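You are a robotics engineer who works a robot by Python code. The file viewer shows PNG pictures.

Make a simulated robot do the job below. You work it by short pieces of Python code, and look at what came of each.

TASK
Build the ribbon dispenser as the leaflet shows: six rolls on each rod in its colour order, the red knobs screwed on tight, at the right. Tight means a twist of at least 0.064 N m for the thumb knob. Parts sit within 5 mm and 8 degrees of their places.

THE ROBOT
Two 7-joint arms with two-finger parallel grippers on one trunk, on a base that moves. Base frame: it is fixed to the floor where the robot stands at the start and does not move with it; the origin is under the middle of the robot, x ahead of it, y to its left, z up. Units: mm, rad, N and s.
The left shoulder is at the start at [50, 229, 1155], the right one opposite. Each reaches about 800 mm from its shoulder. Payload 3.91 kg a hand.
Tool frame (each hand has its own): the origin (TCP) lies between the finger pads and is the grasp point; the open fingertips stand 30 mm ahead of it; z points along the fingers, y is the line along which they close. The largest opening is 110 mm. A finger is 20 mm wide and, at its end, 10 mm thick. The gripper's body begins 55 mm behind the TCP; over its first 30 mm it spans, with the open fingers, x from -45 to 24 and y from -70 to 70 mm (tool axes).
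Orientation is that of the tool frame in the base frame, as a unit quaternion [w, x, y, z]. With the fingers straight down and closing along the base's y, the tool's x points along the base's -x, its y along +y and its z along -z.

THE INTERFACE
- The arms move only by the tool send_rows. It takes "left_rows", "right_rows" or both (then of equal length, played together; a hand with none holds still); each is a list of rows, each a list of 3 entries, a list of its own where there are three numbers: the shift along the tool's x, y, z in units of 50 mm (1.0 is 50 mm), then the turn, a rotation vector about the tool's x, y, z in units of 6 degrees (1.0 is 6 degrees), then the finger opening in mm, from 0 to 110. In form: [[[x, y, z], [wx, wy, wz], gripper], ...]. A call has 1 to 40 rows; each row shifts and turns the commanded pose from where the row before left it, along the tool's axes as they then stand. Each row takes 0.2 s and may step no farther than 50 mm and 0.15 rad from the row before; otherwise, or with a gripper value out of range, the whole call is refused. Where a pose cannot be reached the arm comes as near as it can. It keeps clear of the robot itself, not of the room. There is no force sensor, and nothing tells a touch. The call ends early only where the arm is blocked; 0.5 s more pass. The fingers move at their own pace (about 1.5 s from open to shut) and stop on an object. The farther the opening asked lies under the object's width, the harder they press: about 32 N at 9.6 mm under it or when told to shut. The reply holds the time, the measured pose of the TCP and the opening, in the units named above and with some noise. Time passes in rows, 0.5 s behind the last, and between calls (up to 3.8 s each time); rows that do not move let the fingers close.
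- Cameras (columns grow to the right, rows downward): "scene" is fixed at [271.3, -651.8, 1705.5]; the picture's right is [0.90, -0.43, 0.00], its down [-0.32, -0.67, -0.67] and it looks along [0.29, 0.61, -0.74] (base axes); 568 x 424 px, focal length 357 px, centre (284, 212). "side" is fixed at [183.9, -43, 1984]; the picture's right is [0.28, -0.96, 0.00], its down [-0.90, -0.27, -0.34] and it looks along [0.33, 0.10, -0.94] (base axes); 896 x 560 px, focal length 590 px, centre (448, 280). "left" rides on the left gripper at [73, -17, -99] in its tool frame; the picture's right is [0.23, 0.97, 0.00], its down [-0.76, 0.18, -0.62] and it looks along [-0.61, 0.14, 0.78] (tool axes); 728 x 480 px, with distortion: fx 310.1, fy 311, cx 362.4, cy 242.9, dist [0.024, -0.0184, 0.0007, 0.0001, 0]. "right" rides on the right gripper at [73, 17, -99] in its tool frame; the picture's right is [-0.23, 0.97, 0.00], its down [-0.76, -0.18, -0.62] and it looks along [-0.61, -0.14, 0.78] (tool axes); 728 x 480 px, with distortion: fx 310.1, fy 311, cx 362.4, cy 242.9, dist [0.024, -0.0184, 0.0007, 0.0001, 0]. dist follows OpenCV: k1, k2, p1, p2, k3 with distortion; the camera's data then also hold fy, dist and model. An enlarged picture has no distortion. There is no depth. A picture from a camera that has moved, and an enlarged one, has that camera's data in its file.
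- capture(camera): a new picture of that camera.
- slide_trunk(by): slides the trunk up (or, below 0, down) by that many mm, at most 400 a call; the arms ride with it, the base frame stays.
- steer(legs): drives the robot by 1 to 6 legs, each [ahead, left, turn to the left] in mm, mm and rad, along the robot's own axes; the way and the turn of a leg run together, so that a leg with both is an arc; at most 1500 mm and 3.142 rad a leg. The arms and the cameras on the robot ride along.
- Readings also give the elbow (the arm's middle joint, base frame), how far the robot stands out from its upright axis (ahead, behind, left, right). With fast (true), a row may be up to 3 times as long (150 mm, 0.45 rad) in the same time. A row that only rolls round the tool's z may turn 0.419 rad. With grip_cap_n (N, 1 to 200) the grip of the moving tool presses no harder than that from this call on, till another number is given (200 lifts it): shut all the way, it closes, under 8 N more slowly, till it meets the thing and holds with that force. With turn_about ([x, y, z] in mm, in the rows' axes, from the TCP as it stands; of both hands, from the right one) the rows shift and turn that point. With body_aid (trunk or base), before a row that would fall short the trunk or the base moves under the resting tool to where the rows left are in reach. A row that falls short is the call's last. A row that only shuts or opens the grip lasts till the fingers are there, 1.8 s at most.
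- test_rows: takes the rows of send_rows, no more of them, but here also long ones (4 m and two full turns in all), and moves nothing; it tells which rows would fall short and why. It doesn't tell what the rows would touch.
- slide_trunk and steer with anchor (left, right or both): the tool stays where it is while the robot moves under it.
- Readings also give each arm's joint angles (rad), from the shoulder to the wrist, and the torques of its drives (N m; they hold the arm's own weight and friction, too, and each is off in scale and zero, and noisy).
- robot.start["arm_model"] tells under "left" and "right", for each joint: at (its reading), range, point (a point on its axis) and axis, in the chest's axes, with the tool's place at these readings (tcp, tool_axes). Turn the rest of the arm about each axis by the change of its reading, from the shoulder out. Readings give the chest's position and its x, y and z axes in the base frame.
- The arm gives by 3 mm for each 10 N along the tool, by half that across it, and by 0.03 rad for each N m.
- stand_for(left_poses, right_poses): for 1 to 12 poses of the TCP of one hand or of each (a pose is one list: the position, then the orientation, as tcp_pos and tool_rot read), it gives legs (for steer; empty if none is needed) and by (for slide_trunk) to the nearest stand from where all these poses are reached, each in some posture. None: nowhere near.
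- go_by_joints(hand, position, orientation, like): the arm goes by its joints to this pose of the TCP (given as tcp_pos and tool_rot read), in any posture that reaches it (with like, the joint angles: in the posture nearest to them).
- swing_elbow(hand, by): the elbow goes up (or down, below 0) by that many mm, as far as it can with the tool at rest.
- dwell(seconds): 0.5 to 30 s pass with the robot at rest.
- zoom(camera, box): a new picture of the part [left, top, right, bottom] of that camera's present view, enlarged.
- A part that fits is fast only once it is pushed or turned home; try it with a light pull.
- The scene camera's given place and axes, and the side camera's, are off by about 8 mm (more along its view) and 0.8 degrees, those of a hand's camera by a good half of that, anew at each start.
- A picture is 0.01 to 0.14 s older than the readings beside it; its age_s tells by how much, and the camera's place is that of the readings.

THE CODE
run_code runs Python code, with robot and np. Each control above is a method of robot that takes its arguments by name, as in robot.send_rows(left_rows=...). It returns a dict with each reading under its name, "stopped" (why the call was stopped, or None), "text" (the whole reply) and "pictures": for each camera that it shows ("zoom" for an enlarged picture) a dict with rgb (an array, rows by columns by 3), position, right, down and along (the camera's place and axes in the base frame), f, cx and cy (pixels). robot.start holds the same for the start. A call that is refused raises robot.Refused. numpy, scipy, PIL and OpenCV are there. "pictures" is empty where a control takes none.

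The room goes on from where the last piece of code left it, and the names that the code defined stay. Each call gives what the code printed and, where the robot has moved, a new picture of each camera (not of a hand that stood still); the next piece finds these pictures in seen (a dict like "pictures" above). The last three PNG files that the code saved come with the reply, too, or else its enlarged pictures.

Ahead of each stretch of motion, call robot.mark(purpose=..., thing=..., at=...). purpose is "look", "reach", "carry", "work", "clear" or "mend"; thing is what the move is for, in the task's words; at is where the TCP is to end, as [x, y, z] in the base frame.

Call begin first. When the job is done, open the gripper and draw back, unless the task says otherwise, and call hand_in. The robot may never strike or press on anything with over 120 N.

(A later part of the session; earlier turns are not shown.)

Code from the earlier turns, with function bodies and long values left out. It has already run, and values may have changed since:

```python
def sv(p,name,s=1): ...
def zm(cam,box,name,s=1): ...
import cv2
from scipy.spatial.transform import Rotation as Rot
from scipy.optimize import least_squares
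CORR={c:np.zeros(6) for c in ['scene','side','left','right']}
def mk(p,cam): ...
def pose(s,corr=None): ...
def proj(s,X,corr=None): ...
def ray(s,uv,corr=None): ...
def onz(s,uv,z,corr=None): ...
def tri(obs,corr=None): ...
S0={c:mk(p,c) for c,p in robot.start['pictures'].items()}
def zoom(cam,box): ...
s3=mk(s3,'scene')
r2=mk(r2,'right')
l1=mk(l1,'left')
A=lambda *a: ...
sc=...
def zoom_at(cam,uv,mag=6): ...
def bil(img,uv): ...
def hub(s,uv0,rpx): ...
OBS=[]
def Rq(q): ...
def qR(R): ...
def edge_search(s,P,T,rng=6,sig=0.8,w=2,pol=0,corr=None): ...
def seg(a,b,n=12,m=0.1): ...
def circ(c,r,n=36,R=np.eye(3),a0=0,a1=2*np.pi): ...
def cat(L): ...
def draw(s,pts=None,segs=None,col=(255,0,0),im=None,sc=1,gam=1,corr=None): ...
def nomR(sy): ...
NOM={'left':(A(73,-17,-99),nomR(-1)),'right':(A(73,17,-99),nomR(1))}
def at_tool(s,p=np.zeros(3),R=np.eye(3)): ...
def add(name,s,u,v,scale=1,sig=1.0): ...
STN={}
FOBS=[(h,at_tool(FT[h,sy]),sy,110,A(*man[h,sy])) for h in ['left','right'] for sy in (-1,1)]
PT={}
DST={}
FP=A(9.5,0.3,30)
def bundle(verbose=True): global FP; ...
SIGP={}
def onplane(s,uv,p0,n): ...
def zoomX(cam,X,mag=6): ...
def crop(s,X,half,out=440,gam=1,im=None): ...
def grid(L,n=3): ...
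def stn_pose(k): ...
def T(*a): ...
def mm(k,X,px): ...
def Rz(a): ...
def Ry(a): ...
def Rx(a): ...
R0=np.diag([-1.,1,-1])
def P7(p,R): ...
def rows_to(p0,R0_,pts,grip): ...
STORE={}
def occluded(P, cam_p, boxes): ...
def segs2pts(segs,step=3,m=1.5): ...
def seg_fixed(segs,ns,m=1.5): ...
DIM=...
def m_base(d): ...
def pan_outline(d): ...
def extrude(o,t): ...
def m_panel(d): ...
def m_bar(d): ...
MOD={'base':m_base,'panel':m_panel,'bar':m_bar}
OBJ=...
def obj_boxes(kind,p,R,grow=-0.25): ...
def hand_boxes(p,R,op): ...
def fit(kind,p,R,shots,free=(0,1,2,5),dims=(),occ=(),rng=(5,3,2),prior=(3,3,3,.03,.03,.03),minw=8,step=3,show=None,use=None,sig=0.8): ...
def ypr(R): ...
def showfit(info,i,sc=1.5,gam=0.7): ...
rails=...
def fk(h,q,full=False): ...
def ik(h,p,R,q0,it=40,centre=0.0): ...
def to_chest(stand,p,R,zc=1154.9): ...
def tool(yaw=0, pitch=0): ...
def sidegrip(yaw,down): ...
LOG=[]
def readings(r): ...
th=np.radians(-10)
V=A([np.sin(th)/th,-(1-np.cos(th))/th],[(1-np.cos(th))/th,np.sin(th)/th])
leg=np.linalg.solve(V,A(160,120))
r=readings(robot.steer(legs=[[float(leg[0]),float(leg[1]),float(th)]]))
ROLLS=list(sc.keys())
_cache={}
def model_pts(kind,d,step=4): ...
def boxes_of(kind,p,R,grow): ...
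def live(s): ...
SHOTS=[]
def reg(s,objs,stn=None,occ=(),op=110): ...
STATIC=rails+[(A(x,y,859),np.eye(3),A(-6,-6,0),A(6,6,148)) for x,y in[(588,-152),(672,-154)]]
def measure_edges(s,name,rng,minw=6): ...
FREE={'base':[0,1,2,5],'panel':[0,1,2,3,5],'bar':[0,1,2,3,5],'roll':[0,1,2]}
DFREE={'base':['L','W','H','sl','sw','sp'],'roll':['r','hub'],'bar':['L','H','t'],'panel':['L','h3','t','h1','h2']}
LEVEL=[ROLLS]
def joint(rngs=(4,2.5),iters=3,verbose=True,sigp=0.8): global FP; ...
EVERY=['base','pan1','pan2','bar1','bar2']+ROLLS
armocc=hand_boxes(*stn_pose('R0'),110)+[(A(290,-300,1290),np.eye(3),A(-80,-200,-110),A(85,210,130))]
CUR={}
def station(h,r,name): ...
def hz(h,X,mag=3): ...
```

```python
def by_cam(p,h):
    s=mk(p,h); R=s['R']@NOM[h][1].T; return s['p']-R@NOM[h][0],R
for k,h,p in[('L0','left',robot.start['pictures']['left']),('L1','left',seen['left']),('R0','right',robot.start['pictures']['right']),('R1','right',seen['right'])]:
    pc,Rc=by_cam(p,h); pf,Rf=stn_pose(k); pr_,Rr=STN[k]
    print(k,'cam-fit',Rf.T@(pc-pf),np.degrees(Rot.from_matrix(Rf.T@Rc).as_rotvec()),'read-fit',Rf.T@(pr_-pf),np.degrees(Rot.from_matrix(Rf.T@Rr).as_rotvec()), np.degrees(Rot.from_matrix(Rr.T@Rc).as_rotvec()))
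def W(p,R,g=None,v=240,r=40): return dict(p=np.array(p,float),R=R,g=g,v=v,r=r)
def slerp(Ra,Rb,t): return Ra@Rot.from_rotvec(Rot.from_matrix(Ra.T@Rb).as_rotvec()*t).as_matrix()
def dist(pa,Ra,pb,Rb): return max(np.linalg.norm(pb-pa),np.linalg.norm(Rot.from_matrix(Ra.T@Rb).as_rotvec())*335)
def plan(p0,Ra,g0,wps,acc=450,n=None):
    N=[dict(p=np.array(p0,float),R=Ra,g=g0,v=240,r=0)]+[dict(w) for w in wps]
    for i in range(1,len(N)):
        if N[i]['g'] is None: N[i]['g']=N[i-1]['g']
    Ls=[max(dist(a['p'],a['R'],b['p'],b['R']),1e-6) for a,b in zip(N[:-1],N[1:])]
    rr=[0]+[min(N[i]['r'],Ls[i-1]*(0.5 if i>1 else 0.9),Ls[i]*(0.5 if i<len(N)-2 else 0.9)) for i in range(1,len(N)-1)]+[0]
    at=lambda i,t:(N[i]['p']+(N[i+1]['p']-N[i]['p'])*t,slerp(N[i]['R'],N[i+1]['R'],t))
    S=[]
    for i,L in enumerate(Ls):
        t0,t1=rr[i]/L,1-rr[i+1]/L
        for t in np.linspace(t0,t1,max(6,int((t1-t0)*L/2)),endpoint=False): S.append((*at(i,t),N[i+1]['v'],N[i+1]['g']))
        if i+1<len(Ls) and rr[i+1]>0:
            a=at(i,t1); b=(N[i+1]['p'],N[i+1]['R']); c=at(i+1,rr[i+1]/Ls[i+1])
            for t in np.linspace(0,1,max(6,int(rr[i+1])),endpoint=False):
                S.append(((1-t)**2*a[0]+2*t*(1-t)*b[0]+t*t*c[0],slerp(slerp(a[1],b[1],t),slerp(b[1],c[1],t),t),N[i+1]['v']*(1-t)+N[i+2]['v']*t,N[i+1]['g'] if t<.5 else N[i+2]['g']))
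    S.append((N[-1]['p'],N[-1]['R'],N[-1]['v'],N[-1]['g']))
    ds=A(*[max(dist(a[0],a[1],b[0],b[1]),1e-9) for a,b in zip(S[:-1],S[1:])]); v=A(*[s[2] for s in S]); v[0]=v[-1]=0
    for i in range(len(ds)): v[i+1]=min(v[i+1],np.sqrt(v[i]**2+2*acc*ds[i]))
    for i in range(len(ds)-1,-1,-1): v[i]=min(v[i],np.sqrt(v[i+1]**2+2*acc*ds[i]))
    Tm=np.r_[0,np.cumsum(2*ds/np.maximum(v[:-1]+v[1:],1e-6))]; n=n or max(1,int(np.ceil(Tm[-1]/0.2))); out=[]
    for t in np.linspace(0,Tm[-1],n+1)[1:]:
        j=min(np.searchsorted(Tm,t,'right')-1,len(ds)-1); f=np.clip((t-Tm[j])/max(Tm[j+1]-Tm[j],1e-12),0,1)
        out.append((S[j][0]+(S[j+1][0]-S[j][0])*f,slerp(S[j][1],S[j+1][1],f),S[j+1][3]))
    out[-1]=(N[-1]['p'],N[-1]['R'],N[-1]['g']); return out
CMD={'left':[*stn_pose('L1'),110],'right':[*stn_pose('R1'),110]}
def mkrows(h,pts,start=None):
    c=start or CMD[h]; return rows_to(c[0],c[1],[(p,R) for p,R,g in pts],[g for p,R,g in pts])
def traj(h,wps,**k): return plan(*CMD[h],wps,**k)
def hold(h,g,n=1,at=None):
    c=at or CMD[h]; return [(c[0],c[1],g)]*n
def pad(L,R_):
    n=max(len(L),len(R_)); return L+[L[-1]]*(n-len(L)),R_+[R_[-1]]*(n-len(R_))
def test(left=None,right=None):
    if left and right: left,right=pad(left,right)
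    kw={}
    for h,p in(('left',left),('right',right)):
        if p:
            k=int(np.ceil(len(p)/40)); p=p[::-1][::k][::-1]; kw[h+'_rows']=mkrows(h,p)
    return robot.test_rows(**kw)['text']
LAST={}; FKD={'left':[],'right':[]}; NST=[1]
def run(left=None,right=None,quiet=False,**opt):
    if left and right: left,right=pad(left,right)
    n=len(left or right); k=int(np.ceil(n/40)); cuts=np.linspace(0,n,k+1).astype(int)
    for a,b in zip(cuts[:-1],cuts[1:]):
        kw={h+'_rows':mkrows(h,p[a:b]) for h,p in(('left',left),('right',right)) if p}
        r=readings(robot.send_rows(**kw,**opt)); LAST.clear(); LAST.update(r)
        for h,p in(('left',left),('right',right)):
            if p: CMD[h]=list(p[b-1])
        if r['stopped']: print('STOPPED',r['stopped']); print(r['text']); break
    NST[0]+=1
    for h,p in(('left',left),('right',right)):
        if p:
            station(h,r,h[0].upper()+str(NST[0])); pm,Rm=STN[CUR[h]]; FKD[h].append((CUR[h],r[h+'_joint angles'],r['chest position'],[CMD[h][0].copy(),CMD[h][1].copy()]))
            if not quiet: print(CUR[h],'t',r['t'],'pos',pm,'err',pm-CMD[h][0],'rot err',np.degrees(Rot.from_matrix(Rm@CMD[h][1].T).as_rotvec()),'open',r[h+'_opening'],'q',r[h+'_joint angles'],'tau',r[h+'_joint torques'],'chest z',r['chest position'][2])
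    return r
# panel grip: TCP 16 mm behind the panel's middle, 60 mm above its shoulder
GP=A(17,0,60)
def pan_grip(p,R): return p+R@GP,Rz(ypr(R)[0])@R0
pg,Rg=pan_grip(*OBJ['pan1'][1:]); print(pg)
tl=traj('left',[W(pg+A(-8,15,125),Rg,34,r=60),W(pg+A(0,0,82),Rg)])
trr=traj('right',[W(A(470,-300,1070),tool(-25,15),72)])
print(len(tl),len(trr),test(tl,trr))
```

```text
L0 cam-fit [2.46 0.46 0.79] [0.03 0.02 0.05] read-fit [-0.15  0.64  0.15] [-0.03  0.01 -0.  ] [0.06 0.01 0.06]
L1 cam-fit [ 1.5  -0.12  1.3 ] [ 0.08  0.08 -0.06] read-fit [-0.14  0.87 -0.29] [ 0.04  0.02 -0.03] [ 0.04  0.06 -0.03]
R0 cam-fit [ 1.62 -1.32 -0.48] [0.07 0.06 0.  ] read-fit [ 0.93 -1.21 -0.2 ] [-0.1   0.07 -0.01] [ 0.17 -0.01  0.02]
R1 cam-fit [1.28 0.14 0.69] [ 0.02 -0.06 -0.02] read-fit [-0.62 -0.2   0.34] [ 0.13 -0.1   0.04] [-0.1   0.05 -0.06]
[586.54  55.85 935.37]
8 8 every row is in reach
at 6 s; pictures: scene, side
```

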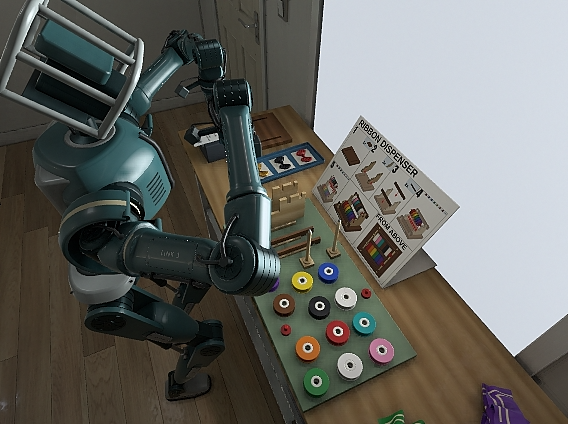

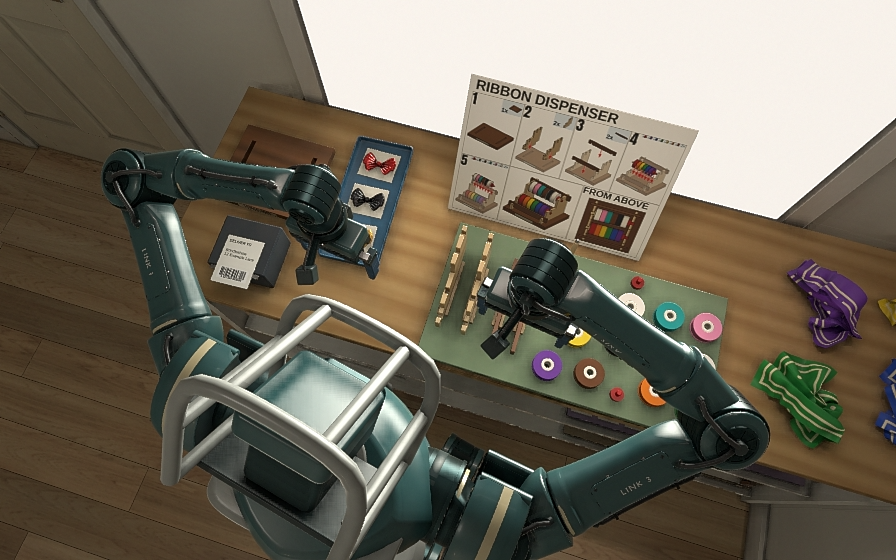

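```python
ORDER=['red','orange','yellow','green','blue','purple','k1','white2','pink','teal','brown','black','white1','k2']
KN={'k1':A(448.9,-304.4,869),'k2':A(683.3,-304.2,869)}
ROD={1:A(588.5,-151,877),2:A(672.7,-153.4,877)}
MATZ=859.4
def finger_pts(op):
    L=[]
    for s in(-1,1):
        for x in np.linspace(-10,10,5):
            for z in np.linspace(30,-50,33):
                for y in (0,5,10 if z>4 else 16): L.append((x,s*(op/2+y),z))
    for x in(-45,24):
        for y in np.linspace(-70,70,15):
            for z in(-55,-85,-110): L.append((x,y,z))
    for dx in(-8,20):
        for dy in(-18,18):
            for dz in(-28,10): L.append((73+dx,17+dy,-99+dz))
    return np.array(L,float)
def roll_grip(c,yaw,pitch):
    R=tool(yaw,pitch); th=np.radians(pitch)
    low=30*np.cos(th)+10*np.sin(th); ahead=(30*np.sin(th)-10*np.cos(th)+2.5) if pitch>25 else 20*np.sin(th)
    return A(c[0],c[1],MATZ+1.8+low)-Rz(yaw)@A(ahead,0,0),R
def clearance(name,yaw,pitch,op,left):
    c=KN[name] if name in KN else OBJ[name][1]; p,R=roll_grip(c,yaw,pitch); P=finger_pts(op)@R.T+p; best=99
    cyl=[(KN[o][:2],13,883) if o in KN else (OBJ[o][1][:2],28,879.2) for o in left if o!=name]
    cyl+=[(ROD[1][:2],22,877),(ROD[2][:2],22,877),(ROD[2][:2],5,1008)]
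    k=ORDER.index(name)
    if k<7: cyl+=[(ROD[1][:2],5,1008),(ROD[1][:2],28,877+20*k)]
    else: cyl+=[(ROD[2][:2],28,877+20*(k-7))]
    for xy,rad,top in cyl:
        d=np.linalg.norm(P[:,:2]-xy,axis=1)-rad; dz=np.maximum(P[:,2]-top,0); best=min(best,np.where(d>0,np.hypot(d,dz),np.where(dz>0,dz,d)).min())
    return best
yaws=list(range(-90,21,10)); print('       ',yaws)
for i,nm in enumerate(ORDER):
    for pitch in ((0,40) if i%7<3 else (0,)):
        print(nm,pitch,[int(clearance(nm,y,pitch,40 if nm in KN else 70,ORDER[i:])) for y in yaws])
```

```text
[-90, -80, -70, -60, -50, -40, -30, -20, -10, 0, 10, 20]
red 0 [-3, -3, 0, 6, 13, 10, 7, 5, 2, 3, 3, 2]
red 40 [-3, -4, -2, 3, 6, 6, 3, 1, 1, 3, 3, 2]
orange 0 [37, 30, 24, 16, 9, 4, 1, 1, 1, 0, 3, 8]
orange 40 [19, 19, 19, 13, 7, 2, 0, 1, 1, 0, 0, 1]
yellow 0 [4, 3, 0, -7, -10, -9, -10, -8, -2, 0, 3, 9]
yellow 40 [-22, -26, -19, -14, -11, -9, -4, -5, -2, 3, 7, 3]
green 0 [11, 10, 11, 15, 21, 28, 36, 42, 49, 53, 46, 40]
blue 0 [6, 11, 6, -4, 6, 7, 0, 0, -7, -17, -24, -16]
purple 0 [25, 34, 24, 15, 12, 16, 14, 9, 6, 7, 7, 7]
k1 0 [21, 16, 11, 7, 5, 4, 5, 6, 4, 4, 6, 9]
white2 0 [11, 10, 11, 15, 21, 28, 34, 38, 44, 52, 47, 40]
white2 40 [11, 10, 10, 13, 19, 26, 33, 39, 44, 50, 44, 37]
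pink 0 [43, 37, 30, 24, 17, 9, 3, 0, 0, 0, 0, 1]
pink 40 [19, 19, 18, 13, 7, 2, -1, -2, 0, 0, 0, 0]
teal 0 [47, 39, 32, 27, 23, 16, 9, 5, 3, 5, 4, 4]
teal 40 [28, 23, 20, 17, 12, 5, 3, 1, 3, 4, 4, 3]
brown 0 [18, 24, 31, 39, 46, 52, 58, 52, 46, 39, 31, 24]
black 0 [0, 0, 2, 8, 15, 22, 29, 35, 41, 41, 35, 28]
white1 0 [1, 1, 6, 13, 21, 27, 33, 40, 46, 43, 37, 30]
k2 0 [30, 31, 24, 25, 33, 46, 54, 49, 49, 53, 57, 47]
at 6 s; pictures: none, as the robot has not moved
```

```python
def hand_model(op,h='right'):
    sy=1 if h=='right' else -1
    B=[(A(-45,-70,-85),A(24,70,-55)),(A(-48,-62,-130),A(32,62,-85)),(A(-50,-50,-240),A(50,50,-130)),(A(24,17*sy-20,-140),A(100,17*sy+20,-88))]
    for s in(-1,1):
        for lo,hi in [(A(-10,op/2,4),A(10,op/2+10,30.5)),(A(-10,op/2,-40),A(10,op/2+16,4)),(A(-16,op/2,-55),A(18,op/2+16,-38))]:
            a,b=lo*A(1,s,1),hi*A(1,s,1); B.append((np.minimum(a,b),np.maximum(a,b)))
    return B
def box_dist(P,p,R,B):
    Q=(P-p)@R; out=[]
    for lo,hi in B:
        d=np.maximum(lo-Q,Q-hi); out.append((np.linalg.norm(np.maximum(d,0),axis=1)+np.minimum(d.max(1),0)).min())
    return np.array(out)
def cyl_pts(xy,r,z0,z1):
    n=max(8,int(2*np.pi*r/4)); L=[circ((xy[0],xy[1],z),r,n)[0] for z in np.linspace(z0,z1,max(2,int((z1-z0)/5)+1))]
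    L+=[circ((xy[0],xy[1],z1),q,max(6,int(q)))[0] for q in np.arange(r-7,0,-7)]; return np.vstack(L)
def world_pts(name,place=False):
    i=ORDER.index(name); L=[]
    for o in ORDER[i+1:]: L.append(cyl_pts(KN[o],13,MATZ,883) if o in KN else cyl_pts(OBJ[o][1],28,MATZ,879.2))
    for k in(1,2): L.append(cyl_pts(ROD[k],21,MATZ,872))
    k=1 if i<7 else 2; j=i%7
    if k==1: L.append(cyl_pts(ROD[2],5,877,1008))
    L.append(cyl_pts(ROD[k],5,877,1008))
    if j and not place: L.append(cyl_pts(ROD[k],28,877,877+19.7*j))
    yy,tt=np.meshgrid(np.linspace(-305,110,60),np.linspace(0,1,30)); L.append(np.stack([738+tt*156,yy,848+tt*255],-1).reshape(-1,3))
    return np.vstack(L)
def roll_grip(c,yaw,pitch,zb=None):
    R=tool(yaw,pitch); th=np.radians(abs(pitch)); zb=MATZ if zb is None else zb
    low=30*np.cos(th)+10*np.sin(th); ahead=np.sign(pitch)*((30*np.sin(th)-10*np.cos(th)+3) if abs(pitch)>30 else 20*np.sin(th))
    return A(c[0],c[1],zb+1.8+low)-Rz(yaw)@A(ahead,0,0),R
yaws=list(range(-180,41,10)); print('       ',yaws)
for nm in ['red','orange','yellow','green','blue','purple','k1','white2','pink','teal','black']:
    Wp=world_pts(nm); i=ORDER.index(nm)
    for pitch in ((-25,0,40) if i%7<3 else (-20,0) if nm=='blue' else (0,)):
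        c=KN[nm] if nm in KN else OBJ[nm][1]
        print(nm,pitch,[int(box_dist(Wp,*roll_grip(c,y,pitch),hand_model(40 if nm in KN else 68)).min()) for y in yaws])
print('place')
for nm in ['red','orange','yellow','green','blue']:
    Wp=world_pts(nm,True); j=ORDER.index(nm)
    for pitch in (-45,-35,-25,0,30,35,40):
        print(nm,pitch,[int(box_dist(Wp,*roll_grip(ROD[1],y,pitch,877+19.7*j),hand_model(68)).min()) for y in yaws])
```

```text
[-180, -170, -160, -150, -140, -130, -120, -110, -100, -90, -80, -70, -60, -50, -40, -30, -20, -10, 0, 10, 20, 30, 40]
red -25 [4, 4, 3, 4, 8, 2, 0, -2, -1, -2, -2, 0, 3, 9, 6, 5, 4, 3, 4, 4, 3, 4, 6]
red 0 [4, 4, 4, 6, 10, 4, 0, -1, -1, -2, 0, 0, 6, 13, 10, 8, 6, 3, 4, 4, 4, 6, 10]
red 40 [4, 3, 2, 1, 1, -1, -2, -3, -1, -2, -1, 0, 3, 7, 6, 1, 1, 1, 2, 2, 2, 4, 8]
orange -25 [1, 1, 5, 10, 11, 14, 19, 22, 27, 30, 25, 19, 11, 6, 2, 1, 2, 2, 1, 2, 6, 6, 5]
orange 0 [1, 4, 8, 7, 8, 14, 22, 27, 32, 37, 30, 24, 16, 10, 5, 2, 2, 2, 1, 4, 8, 7, 8]
orange 40 [1, 2, 6, 6, 3, 3, 8, 14, 14, 14, 14, 14, 14, 7, 3, 1, 2, 2, 1, 0, 1, 4, 11]
yellow -25 [6, 8, 7, 8, 11, 10, 6, 4, 5, 6, 4, 2, 0, -3, -6, -7, -9, -14, -14, -21, -22, -22, -22]
yellow 0 [5, 9, 10, 12, 5, -6, -18, -19, -8, 1, 4, 0, -3, -7, -7, -7, -9, -13, -8, 0, 6, 11, 14]
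yellow 40 [-14, -26, -34, -33, -22, -22, -22, -21, -22, -18, -14, -14, -8, -7, -5, -2, -1, 1, 5, 7, 3, 3, 7]
green 0 [52, 46, 40, 33, 26, 19, 13, 10, 9, 10, 9, 11, 15, 21, 28, 36, 42, 48, 52, 46, 40, 33, 26]
blue -20 [-14, -14, -14, -10, -7, -2, 1, 6, 3, 7, 15, 9, 6, 5, 0, -1, -5, -11, -14, -20, -22, -20, -20]
blue 0 [-13, -11, -9, -9, -9, -9, -19, -14, -2, 6, 9, 1, -7, -18, -19, -8, -5, -8, -9, -9, -9, -9, -9]
purple 0 [3, 3, 3, 3, 5, 20, 27, 22, 21, 24, 25, 21, 15, 12, 16, 14, 9, 8, 8, 8, 7, 9, 14]
k1 0 [4, 6, 9, 13, 18, 23, 26, 29, 25, 21, 16, 12, 8, 5, 4, 5, 6, 5, 4, 6, 9, 13, 18]
white2 -25 [49, 43, 37, 30, 23, 17, 12, 11, 11, 10, 7, 7, 9, 15, 22, 30, 34, 38, 44, 39, 33, 27, 20]
white2 0 [52, 46, 40, 34, 26, 19, 13, 10, 9, 10, 9, 11, 15, 21, 29, 35, 39, 44, 52, 46, 40, 34, 26]
white2 40 [31, 29, 25, 18, 13, 8, 4, 3, 6, 12, 11, 11, 14, 19, 26, 33, 40, 45, 50, 44, 38, 31, 24]
pink -25 [1, 0, 1, 4, 9, 16, 23, 29, 36, 40, 33, 27, 21, 14, 7, 3, 0, 0, 1, 0, 0, 3, 7]
pink 0 [1, 0, 2, 6, 12, 19, 26, 32, 39, 43, 37, 30, 24, 17, 10, 4, 1, 1, 1, 0, 2, 6, 12]
pink 40 [1, 0, -1, 0, 2, 8, 12, 10, 10, 14, 14, 14, 12, 6, 2, 0, 0, 0, 1, 0, 1, 4, 10]
teal -25 [5, 5, 4, 6, 11, 17, 24, 31, 37, 43, 38, 33, 27, 20, 13, 8, 5, 4, 5, 5, 4, 5, 8]
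teal 0 [5, 5, 5, 8, 13, 20, 28, 34, 40, 46, 39, 32, 28, 23, 16, 10, 6, 5, 5, 5, 5, 8, 13]
teal 40 [5, 2, 2, -2, 1, 9, 15, 20, 23, 20, 23, 21, 17, 11, 5, 2, 2, 2, 5, 5, 4, 6, 11]
black 0 [41, 34, 28, 22, 14, 8, 3, 1, 1, 1, 1, 3, 8, 15, 22, 29, 35, 41, 41, 34, 28, 22, 14]
place
red -45 [8, 3, 0, 0, 0, 0, 4, 9, 14, 14, 10, 6, -3, -12, -14, -15, -19, -22, -22, -21, -18, -14, -14]
red -35 [6, 2, 0, 0, 0, 1, 5, 10, 11, 11, 9, 3, -3, -12, -14, -22, -21, -22, -22, -22, -22, -21, -14]
red -25 [0, 0, 0, 0, 0, 0, 0, 0, 0, 0, 0, 0, -3, -12, -14, -21, -22, -20, -20, -21, -22, -22, -14]
red 0 [-14, -14, -14, -14, -14, -14, -14, -14, -14, -14, -14, -14, -14, -14, -14, -14, -14, -14, -14, -14, -14, -14, -14]
red 30 [-16, -17, -20, -21, -11, -8, -4, -3, -4, -4, -4, -3, -4, -4, -4, -4, -3, -4, -4, -4, -3, -4, -4]
red 35 [-22, -22, -22, -21, -14, -8, 0, 2, 2, 2, 2, 2, 2, 1, 0, 0, 1, 2, 2, 2, 0, 0, 0]
red 40 [-22, -22, -22, -22, -14, -8, 0, 5, 9, 10, 10, 8, 4, 1, 0, 0, 1, 5, 7, 3, 0, 0, 0]
orange -45 [22, 19, 18, 18, 19, 19, 20, 23, 28, 28, 20, 6, -3, -12, -14, -16, -20, -22, -22, -22, -18, -14, -14]
orange -35 [18, 18, 18, 18, 18, 18, 19, 19, 18, 18, 9, 3, -3, -12, -14, -18, -21, -22, -21, -22, -20, -16, -14]
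orange -25 [5, 5, 5, 5, 5, 5, 5, 5, 5, 5, 5, 3, -3, -12, -14, -15, -15, -15, -15, -15, -16, -14, -14]
orange 0 [-14, -14, -14, -14, -14, -14, -14, -14, -14, -14, -14, -14, -14, -14, -14, -14, -14, -14, -14, -14, -14, -14, -14]
orange 30 [-11, -12, -14, -15, -10, -8, -3, -3, -3, -3, -3, -3, -3, -3, -3, -3, -3, -3, -3, -3, -3, -3, -3]
orange 35 [-19, -19, -19, -16, -13, -8, 0, 2, 2, 2, 2, 2, 2, 2, 2, 2, 2, 2, 2, 2, 2, 2, 2]
orange 40 [-21, -22, -20, -16, -14, -8, 0, 5, 9, 10, 10, 10, 10, 10, 10, 10, 10, 10, 10, 10, 10, 10, 10]
yellow -45 [29, 29, 29, 29, 29, 29, 29, 29, 29, 28, 20, 7, -3, -11, -14, -14, -14, -14, -14, -14, -14, -14, -13]
yellow -35 [18, 18, 19, 19, 18, 18, 19, 19, 18, 18, 9, 3, -3, -12, -14, -14, -13, -13, -12, -13, -14, -14, -14]
yellow -25 [5, 5, 5, 5, 5, 5, 5, 5, 5, 5, 5, 3, -3, -12, -14, -10, -7, -4, -3, -4, -8, -12, -14]
yellow 0 [-4, -4, -4, -4, -4, -4, -4, -4, -4, -4, -4, -4, -4, -4, -4, -4, -4, -4, -4, -4, -4, -4, -4]
yellow 30 [-2, -1, 0, -4, -10, -8, 0, 5, 6, 6, 6, 6, 6, 6, 6, 6, 6, 6, 6, 6, 6, 6, 6]
yellow 35 [-5, -5, -4, -8, -13, -8, 0, 5, 10, 10, 10, 10, 10, 10, 10, 10, 10, 10, 10, 10, 10, 10, 10]
yellow 40 [-9, -8, -8, -13, -14, -8, 0, 5, 12, 14, 15, 15, 15, 14, 14, 15, 15, 15, 14, 15, 15, 15, 14]
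green -45 [29, 29, 29, 29, 29, 29, 29, 29, 29, 28, 25, 13, 3, -5, -12, -14, -14, -14, -14, -14, -14, -14, -10]
green -35 [26, 26, 27, 26, 26, 26, 26, 27, 26, 26, 19, 10, 1, -5, -11, -14, -13, -13, -12, -14, -14, -14, -9]
green -25 [21, 21, 21, 21, 21, 21, 21, 21, 21, 21, 17, 10, 3, -2, -5, -5, 0, 2, 2, 1, -2, -5, -5]
green 0 [14, 14, 14, 14, 14, 14, 14, 14, 14, 14, 14, 14, 14, 14, 14, 14, 14, 14, 14, 14, 14, 14, 14]
green 30 [14, 14, 11, 5, -2, -2, 4, 12, 20, 23, 23, 23, 23, 23, 23, 23, 23, 23, 23, 23, 23, 23, 23]
green 35 [8, 6, 3, -1, -5, -3, 4, 13, 22, 26, 26, 26, 26, 26, 26, 26, 26, 26, 26, 26, 26, 26, 26]
green 40 [0, -1, -4, -9, -9, -3, 4, 15, 25, 28, 29, 29, 29, 29, 29, 29, 29, 29, 29, 29, 29, 29, 29]
blue -45 [29, 29, 29, 29, 29, 29, 29, 29, 29, 28, 27, 23, 16, 7, 0, -4, -8, -10, -10, -10, -7, -2, 1]
blue -35 [29, 29, 29, 29, 29, 29, 29, 29, 29, 28, 27, 23, 17, 10, 4, 0, 0, 0, 0, 0, 0, 1, 6]
blue -25 [29, 29, 29, 29, 29, 29, 29, 29, 29, 29, 27, 23, 19, 15, 11, 11, 12, 13, 13, 12, 11, 11, 12]
blue 0 [29, 29, 29, 29, 29, 29, 29, 29, 28, 29, 28, 29, 29, 29, 29, 29, 29, 29, 29, 29, 29, 29, 29]
blue 30 [26, 25, 22, 18, 15, 13, 20, 25, 28, 29, 29, 29, 29, 29, 29, 29, 29, 29, 29, 29, 29, 29, 29]
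blue 35 [19, 18, 15, 11, 9, 11, 19, 25, 28, 28, 29, 29, 29, 29, 29, 29, 29, 29, 29, 29, 29, 29, 29]
blue 40 [11, 10, 7, 5, 3, 11, 19, 25, 28, 28, 29, 29, 29, 29, 29, 29, 29, 29, 29, 29, 29, 29, 29]
at 6 s; pictures: none, as the robot has not moved
```

```python
tl=traj('left',[W(pg+A(-8,15,130),Rg,34,r=60),W(pg+A(0,0,80),Rg)],n=9)
trr=traj('right',[W(A(510,-370,1020),tool(-50,40),70)])
print(len(tl),len(trr),test(tl,trr))
robot.mark(purpose='reach',thing='side panel',at=pg.round(1).tolist())
r=run(tl,trr)
```

```text
9 10 every row is in reach
L2 t 8.6 pos [ 586.4   58.5 1015.1] err [-0.14  2.65 -0.27] rot err [0.   0.11 0.09] open 33.9 q [1.71, 0.298, -1.581, 1.639, 1.709, -1.59, 1.468] tau [13.68, 0.58, 6.6, -0.48, 0.06, 0.06, 0.0] chest z 1153.5
R2 t 8.6 pos [ 510.5 -373.6 1021.2] err [ 0.5 -3.6  1.2] rot err [0.02 0.   0.15] open 70.1 q [1.78, 1.459, -1.745, 2.218, -2.227, 1.517, -1.653] tau [7.62, -2.04, 5.93, 0.0, -0.55, -0.01, -0.06] chest z 1153.5
at 9 s; pictures: scene, right, left, side
```

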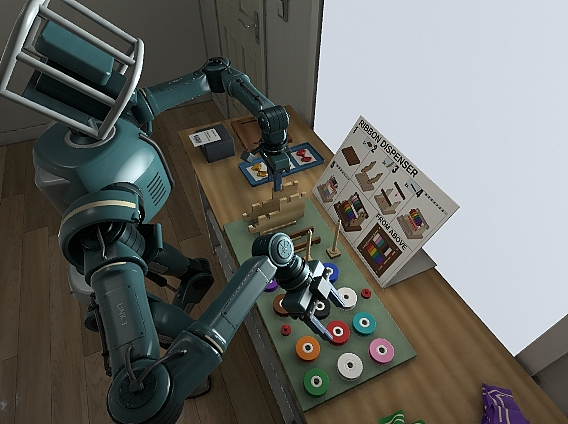

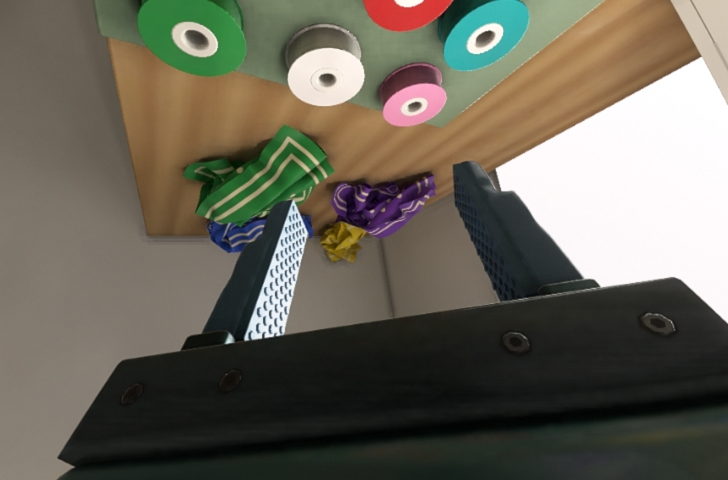

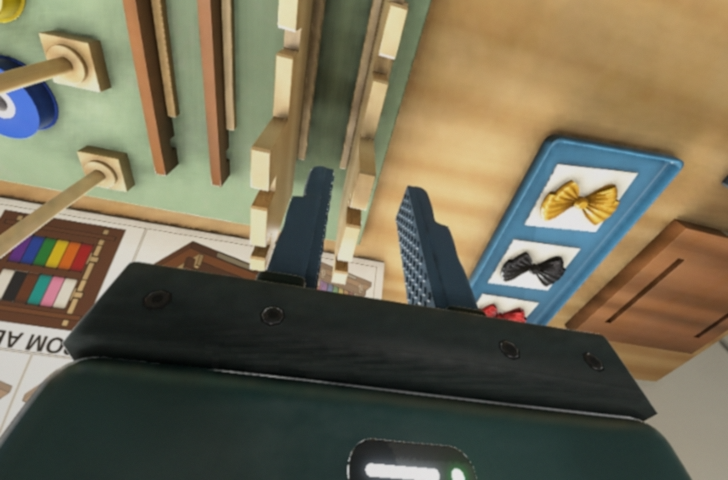

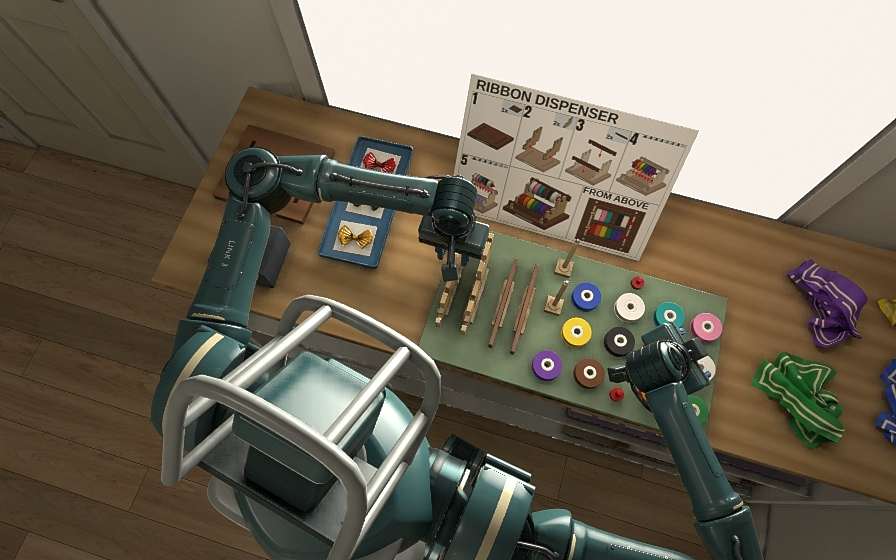

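```python
for X in [A(560,30,930),A(640,-80,880),A(727,480,859)]: reg(hz('left',X,3),EVERY,CUR['left'],op=34)
for X in [A(480,-440,878),A(610,-410,878)]: reg(hz('right',X,3),EVERY,CUR['right'],op=70)
B=joint((12,6,2.5))
def tips(h,op,mag=5):
    ims=[]; out=[]
    for sy in(-1,1):
        y=(op/2+FP[1])*sy; P=A([FP[0],y,FP[2]],[-FP[0],y,FP[2]]); s=at_tool(zoom_at(h,proj(at_tool(S0[h]),P).mean(0),mag)); out.append(s)
        ims.append(draw(s,pts=P,gam=0.6)); print(h,sy,proj(s,P).round(1).tolist())
    return out,np.hstack(ims)
tL,im=tips('left',33.9); sv(im,'a.png'); tR,im=tips('right',70.1); sv(im,'b.png')
```

```text
scene [-0.77 -1.61 12.94] [ 0.58  0.48 -0.21] +- [0.87 0.75 0.74] [0.03 0.05 0.04]
side [ 6.82 -3.69 -7.67] [0.35 0.06 0.57] +- [0.88 1.1  0.86] [0.05 0.04 0.05]
left [-1.89  0.2  -4.31] [-0.44 -0.08 -0.03] +- [0.23 0.31 0.71] [0.07 0.07 0.06]
right [-5.26 -0.68  5.06] [ 0.85 -0.11  0.22] +- [0.23 0.31 0.67] [0.07 0.08 0.05]
L0 [ 0.03 -0.5  -0.15] [-0.02 -0.02  0.01] mad 0.27
L1 [ 0.19 -0.65 -0.75] [ 0.03 -0.02 -0.02] mad 0.24
L2 [-0.95 -1.26  0.72] [-0.04  0.01  0.01] mad 0.33
R0 [ 1.32  0.95 -0.56] [-0.13 -0.1  -0.01] mad 0.25
R1 [-0.17  0.05 -0.01] [0.11 0.06 0.05] mad 0.27
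R2 [-0.49  1.44  0.73] [0.06 0.   0.03] mad 0.27
scene mad 0.19
side mad 0.25
bar1 [566.37 -52.93 859.9 ] [-1.63  0.01  0.31] [0.5  0.37 0.7 ]
bar2 [565.15 -97.14 859.9 ] [-1.65 -0.02 -0.69] [0.5  0.37 0.7 ]
base [726.22 504.89 859.55] [-1.85  0.    0.  ] [0.81 0.64 0.8 ]
pan1 [569.51  56.47 876.  ] [-1.67  0.    0.06] [0.51 0.37 0.7 ]
pan2 [568.12   4.73 875.96] [-1.63  0.    0.05] [0.51 0.36 0.7 ]
pink [ 624.93 -448.17  879.67] [0. 0. 0.] [0.64 0.47 0.7 ]
purple [ 465.86 -164.32  879.68] [0. 0. 0.] [0.49 0.36 0.7 ]
red [ 557.21 -366.3   879.69] [0. 0. 0.] [0.58 0.42 0.7 ]
fp [ 9.68  1.01 29.82] {'base': [188.3, 209.28, 17.19, 116.55, 9.87, 147.51], 'roll': [27.8, 11.84], 'bar': [188.9, 23.63, 7.54], 'panel': [178.27, 101.19, 8.73, 29.49, 55.38]}
left -1 [[379.0, 153.1], [345.9, 328.0]]
left 1 [[393.9, 158.1], [334.4, 321.0]]
right -1 [[327.8, 157.3], [399.2, 324.0]]
right 1 [[359.9, 143.6], [372.2, 336.4]]
at 9 s; pictures: a.png, b.png
```

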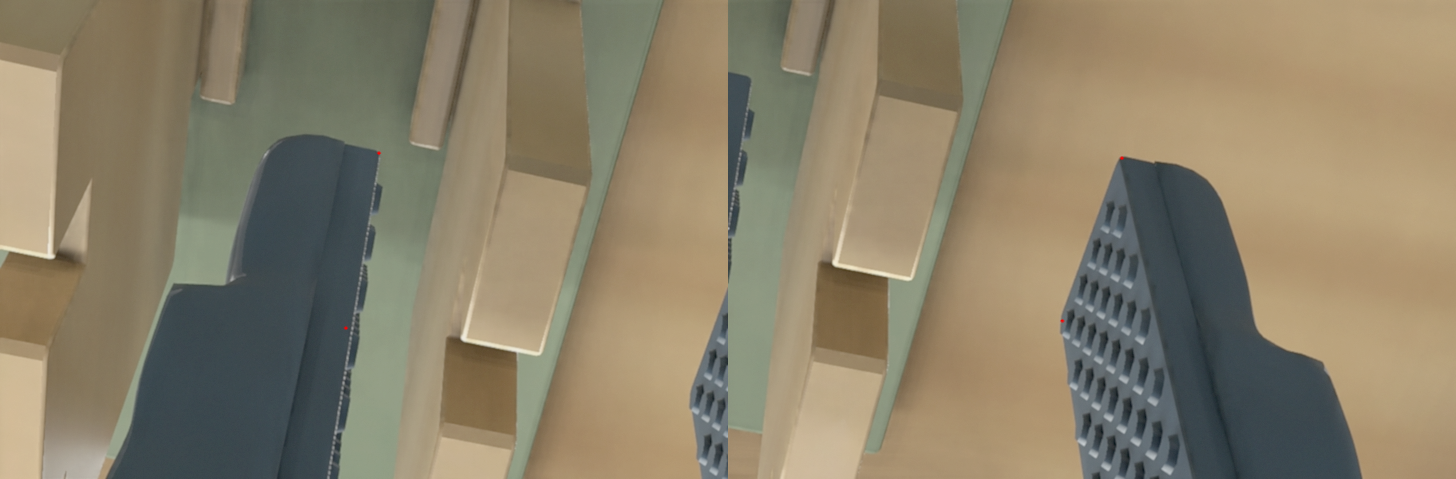

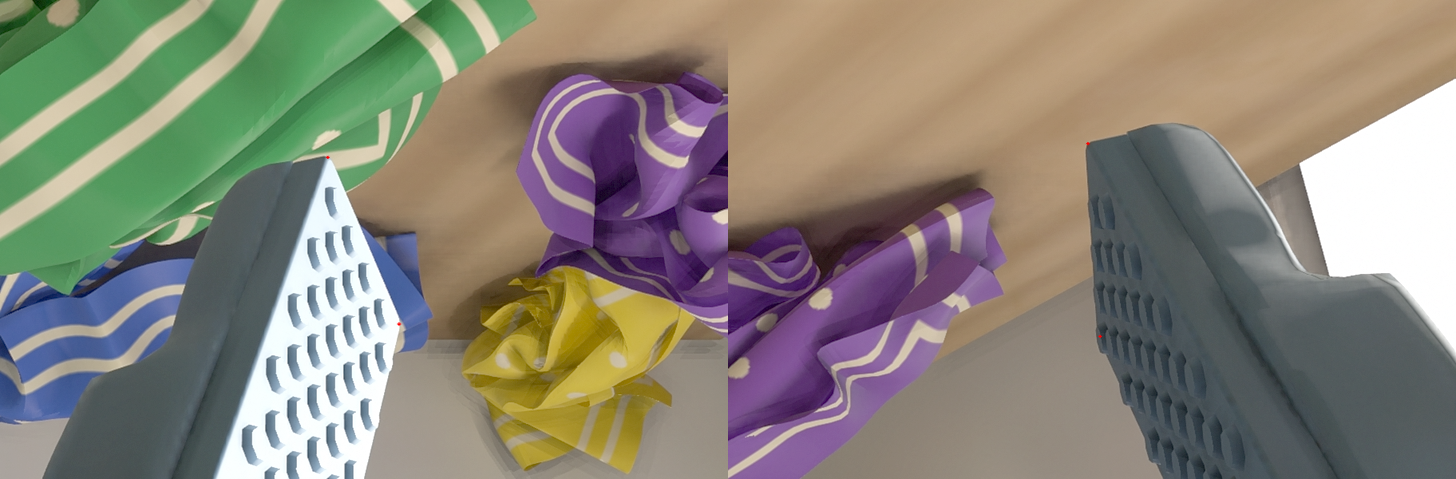

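```python
def sync(h,pose_=None):
    p,R=pose_ or stn_pose(CUR[h]); print('sync',h,p-CMD[h][0],np.degrees(Rot.from_matrix(R@CMD[h][1].T).as_rotvec())); CMD[h][0],CMD[h][1]=p.copy(),R.copy()
sync('left'); MATZ=859.9
pg,Rg=pan_grip(*OBJ['pan1'][1:])
t=traj('left',[W(pg+A(0,0,40),Rg,v=160,r=15),W(pg,Rg,v=140)]); t+=hold('left',0,at=t[-1])
r=run(t)
if 5<r['left_opening']<10:
    G={}; G['pan1']=(Rg.T@(OBJ['pan1'][1]-pg),Rg.T@OBJ['pan1'][2])
    def slot(side): _,p,R=OBJ['base']; return p+R@A(0,side*DIM['base']['sp']/2,0),R
    def tcp_for(name,p,R): Rt=R@G[name][1].T; return p-Rt@G[name][0],Rt
    ps,Rs=slot(1); pt,Rt=tcp_for('pan1',ps,Rs)
    robot.mark(purpose='carry',thing='side panel',at=pt.round(1).tolist())
    t=traj('left',[W(pg+A(0,0,75),Rg,r=50,v=200),W(A(715,330,1012),Rt,r=150),W(pt+A(0,0,72),Rt,r=45),W(pt+A(0,0,22),Rt,v=120)])
    print(test(t)); r=run(t)
```

```text
sync left [-1.1   1.39  0.45] [-0.03  0.13  0.1 ]
L3 t 10.7 pos [589.8  56.9 935.6] err [ 3.3   0.98 -0.4 ] rot err [0.   0.11 0.06] open 8.8 q [1.581, 0.29, -1.681, 1.63, 1.576, -1.463, 1.466] tau [13.57, 0.1, 6.68, -0.02, 0.03, 0.06, 0.01] chest z 1155.9
every row is in reach
L4 t 14.5 pos [746.9 579.3 941.9] err [1.31 1.24 0.35] rot err [ 0.17 -0.12 -0.32] open 8.7 q [1.546, 1.049, -1.623, 0.899, 1.606, -1.503, -0.035] tau [11.83, 0.74, 5.37, 0.26, 0.12, 0.08, 0.01] chest z 1155.9
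at 15 s; pictures: scene, left, side
```

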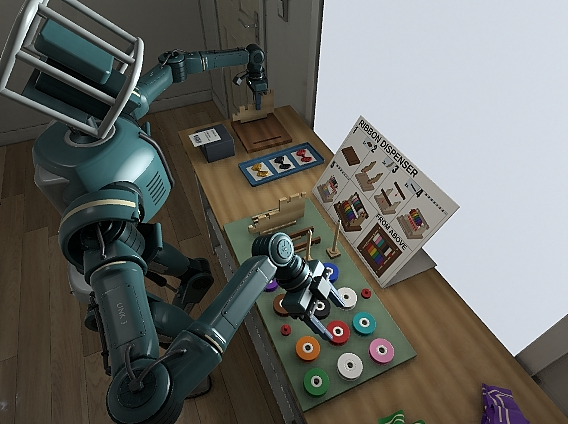

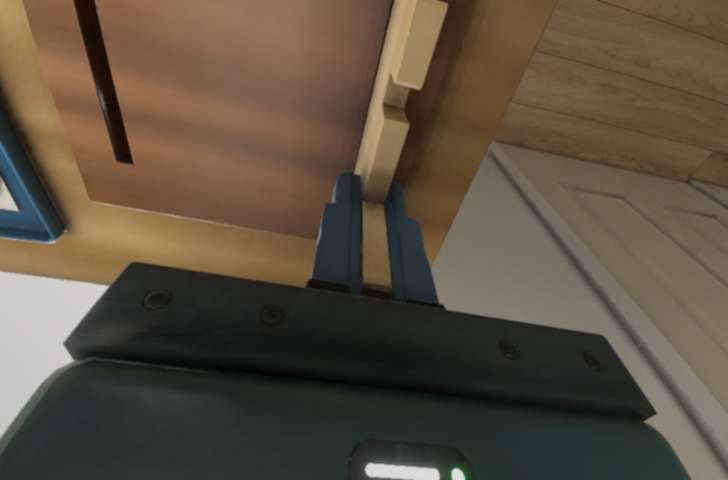

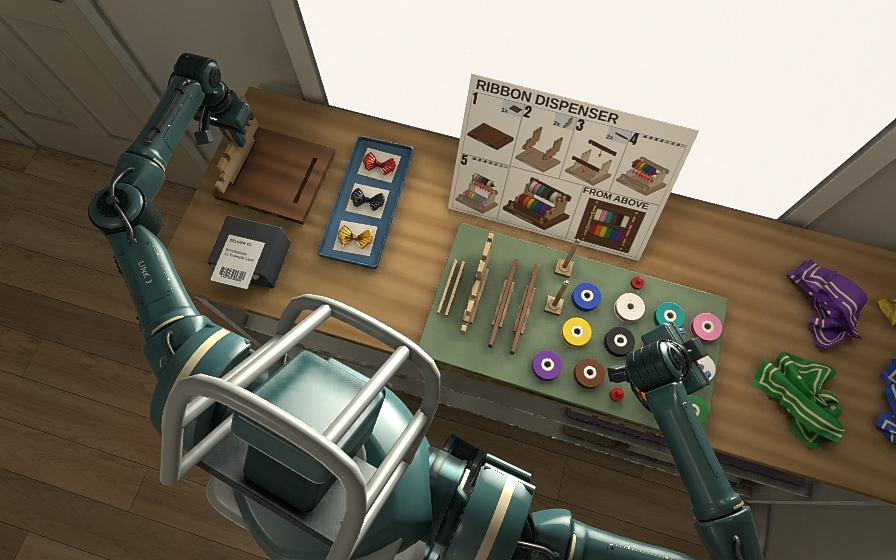

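```python
def locate(h,shots,names,world=None,occ=(),op=110,rngs=(12,6,3,2),sigp=1.2,sigr=0.003,verbose=True):
    # refine the present station on standing objects
    k=CUR[h]
    for s in shots: s['objs']=list(names); s['occ']=list(occ); s['op']=op; s['world']=list(world or names)
    for rng in rngs:
        B=[b for s in shots for nm in names for b in [measure_edges(s,nm,rng)] if b]
        PW=[model_pts(OBJ[b['name']][0],DIM[OBJ[b['name']][0]])[b['k']*0==0] if False else model_pts(OBJ[b['name']][0],DIM[OBJ[b['name']][0]])[0][b['k']]@OBJ[b['name']][2].T+OBJ[b['name']][1] for b in B]
        def f(x,raw=False):
            T_=(STN[k][0]+x[:3],Rot.from_rotvec(x[3:]).as_matrix()@STN[k][1])
            r=np.concatenate([((proj(at_tool(b['s'],*T_),P)-b['u'])*b['n']).sum(1) for b,P in zip(B,PW)])
            if raw: return r
            c=max(0.6,rng/4); return np.r_[np.sign(r)*c*np.sqrt(np.log1p((r/c)**2)),x[:3]/sigp,x[3:]/sigr]
        DST[k]=least_squares(f,DST[k],x_scale=[1,1,1,.003,.003,.003]).x
    r=f(DST[k],True)
    if verbose: print(k,'d',DST[k][:3],np.degrees(DST[k][3:]),'n',len(r),'mad %.2f'%np.median(np.abs(r)),'tcp',stn_pose(k)[0])
    return B
def rel(p,R,ps,Rs): return Rs.T@(p-ps),ypr(Rs.T@R)
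def held_guess(h,name): p,R=stn_pose(CUR[h]); return p+R@G[name][0],R@G[name][1]
pp,Rp=held_guess('left','pan1')
hs=[hz('left',A(745,430,859),3),hz('left',A(815,520,859),3),hz('left',A(700,578,880),3)]
B=locate('left',hs,['base'],occ=obj_boxes('panel',pp,Rp,5),op=9)
pp,Rp=held_guess('left','pan1'); hb=hand_boxes(*stn_pose(CUR['left']),9)
fx=[zoomX('side',pp+A(0,0,30)),zoomX('scene',pp+A(0,0,30))]
q,Q,_,inf=fit('panel',pp,Rp,fx,free=range(6),occ=hb,rng=(10,6,3,2)); print('fixed',*rel(q,Q,ps,Rs),inf['n'],inf['mad'])
sv(showfit(inf,0),'a.png'); sv(showfit(inf,1,2.2),'b.png')
q2,Q2,_,inf2=fit('panel',q,Q,fx+[live(hs[2])],free=range(6),occ=hb[:1]+hb[2:],rng=(8,4,2)); print('all',*rel(q2,Q2,ps,Rs),inf2['n'],inf2['mad'])
q3,Q3,_,inf3=fit('panel',q,Q,[live(hs[2])],free=range(6),occ=hb[:1]+hb[2:],rng=(8,4,2)); print('hand',*rel(q3,Q3,ps,Rs),inf3['n'],inf3['mad'])
sv(showfit(inf2,2),'c.png'); print('guess',*rel(pp,Rp,ps,Rs))
```

```text
L4 d [-1.71 -1.45  1.07] [-0.18  0.01 -0.06] n 76 mad 0.16 tcp [745.19 577.85 942.97]
fixed [-2.3  -0.92 22.98] [-0.55 -0.14 -0.14] [175, 191] [0.27, 0.29]
all [-2.17 -0.48 22.43] [-0.43 -0.07 -0.36] [165, 191, 66] [0.4, 0.31, 0.38]
hand [-2.53 -0.35 21.67] [-0.32  0.25 -0.43] [72] [0.13]
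guess [-0.29 -0.12 23.39] [-0.39 -0.1  -0.  ]
at 15 s; pictures: a.png, b.png, c.png
```

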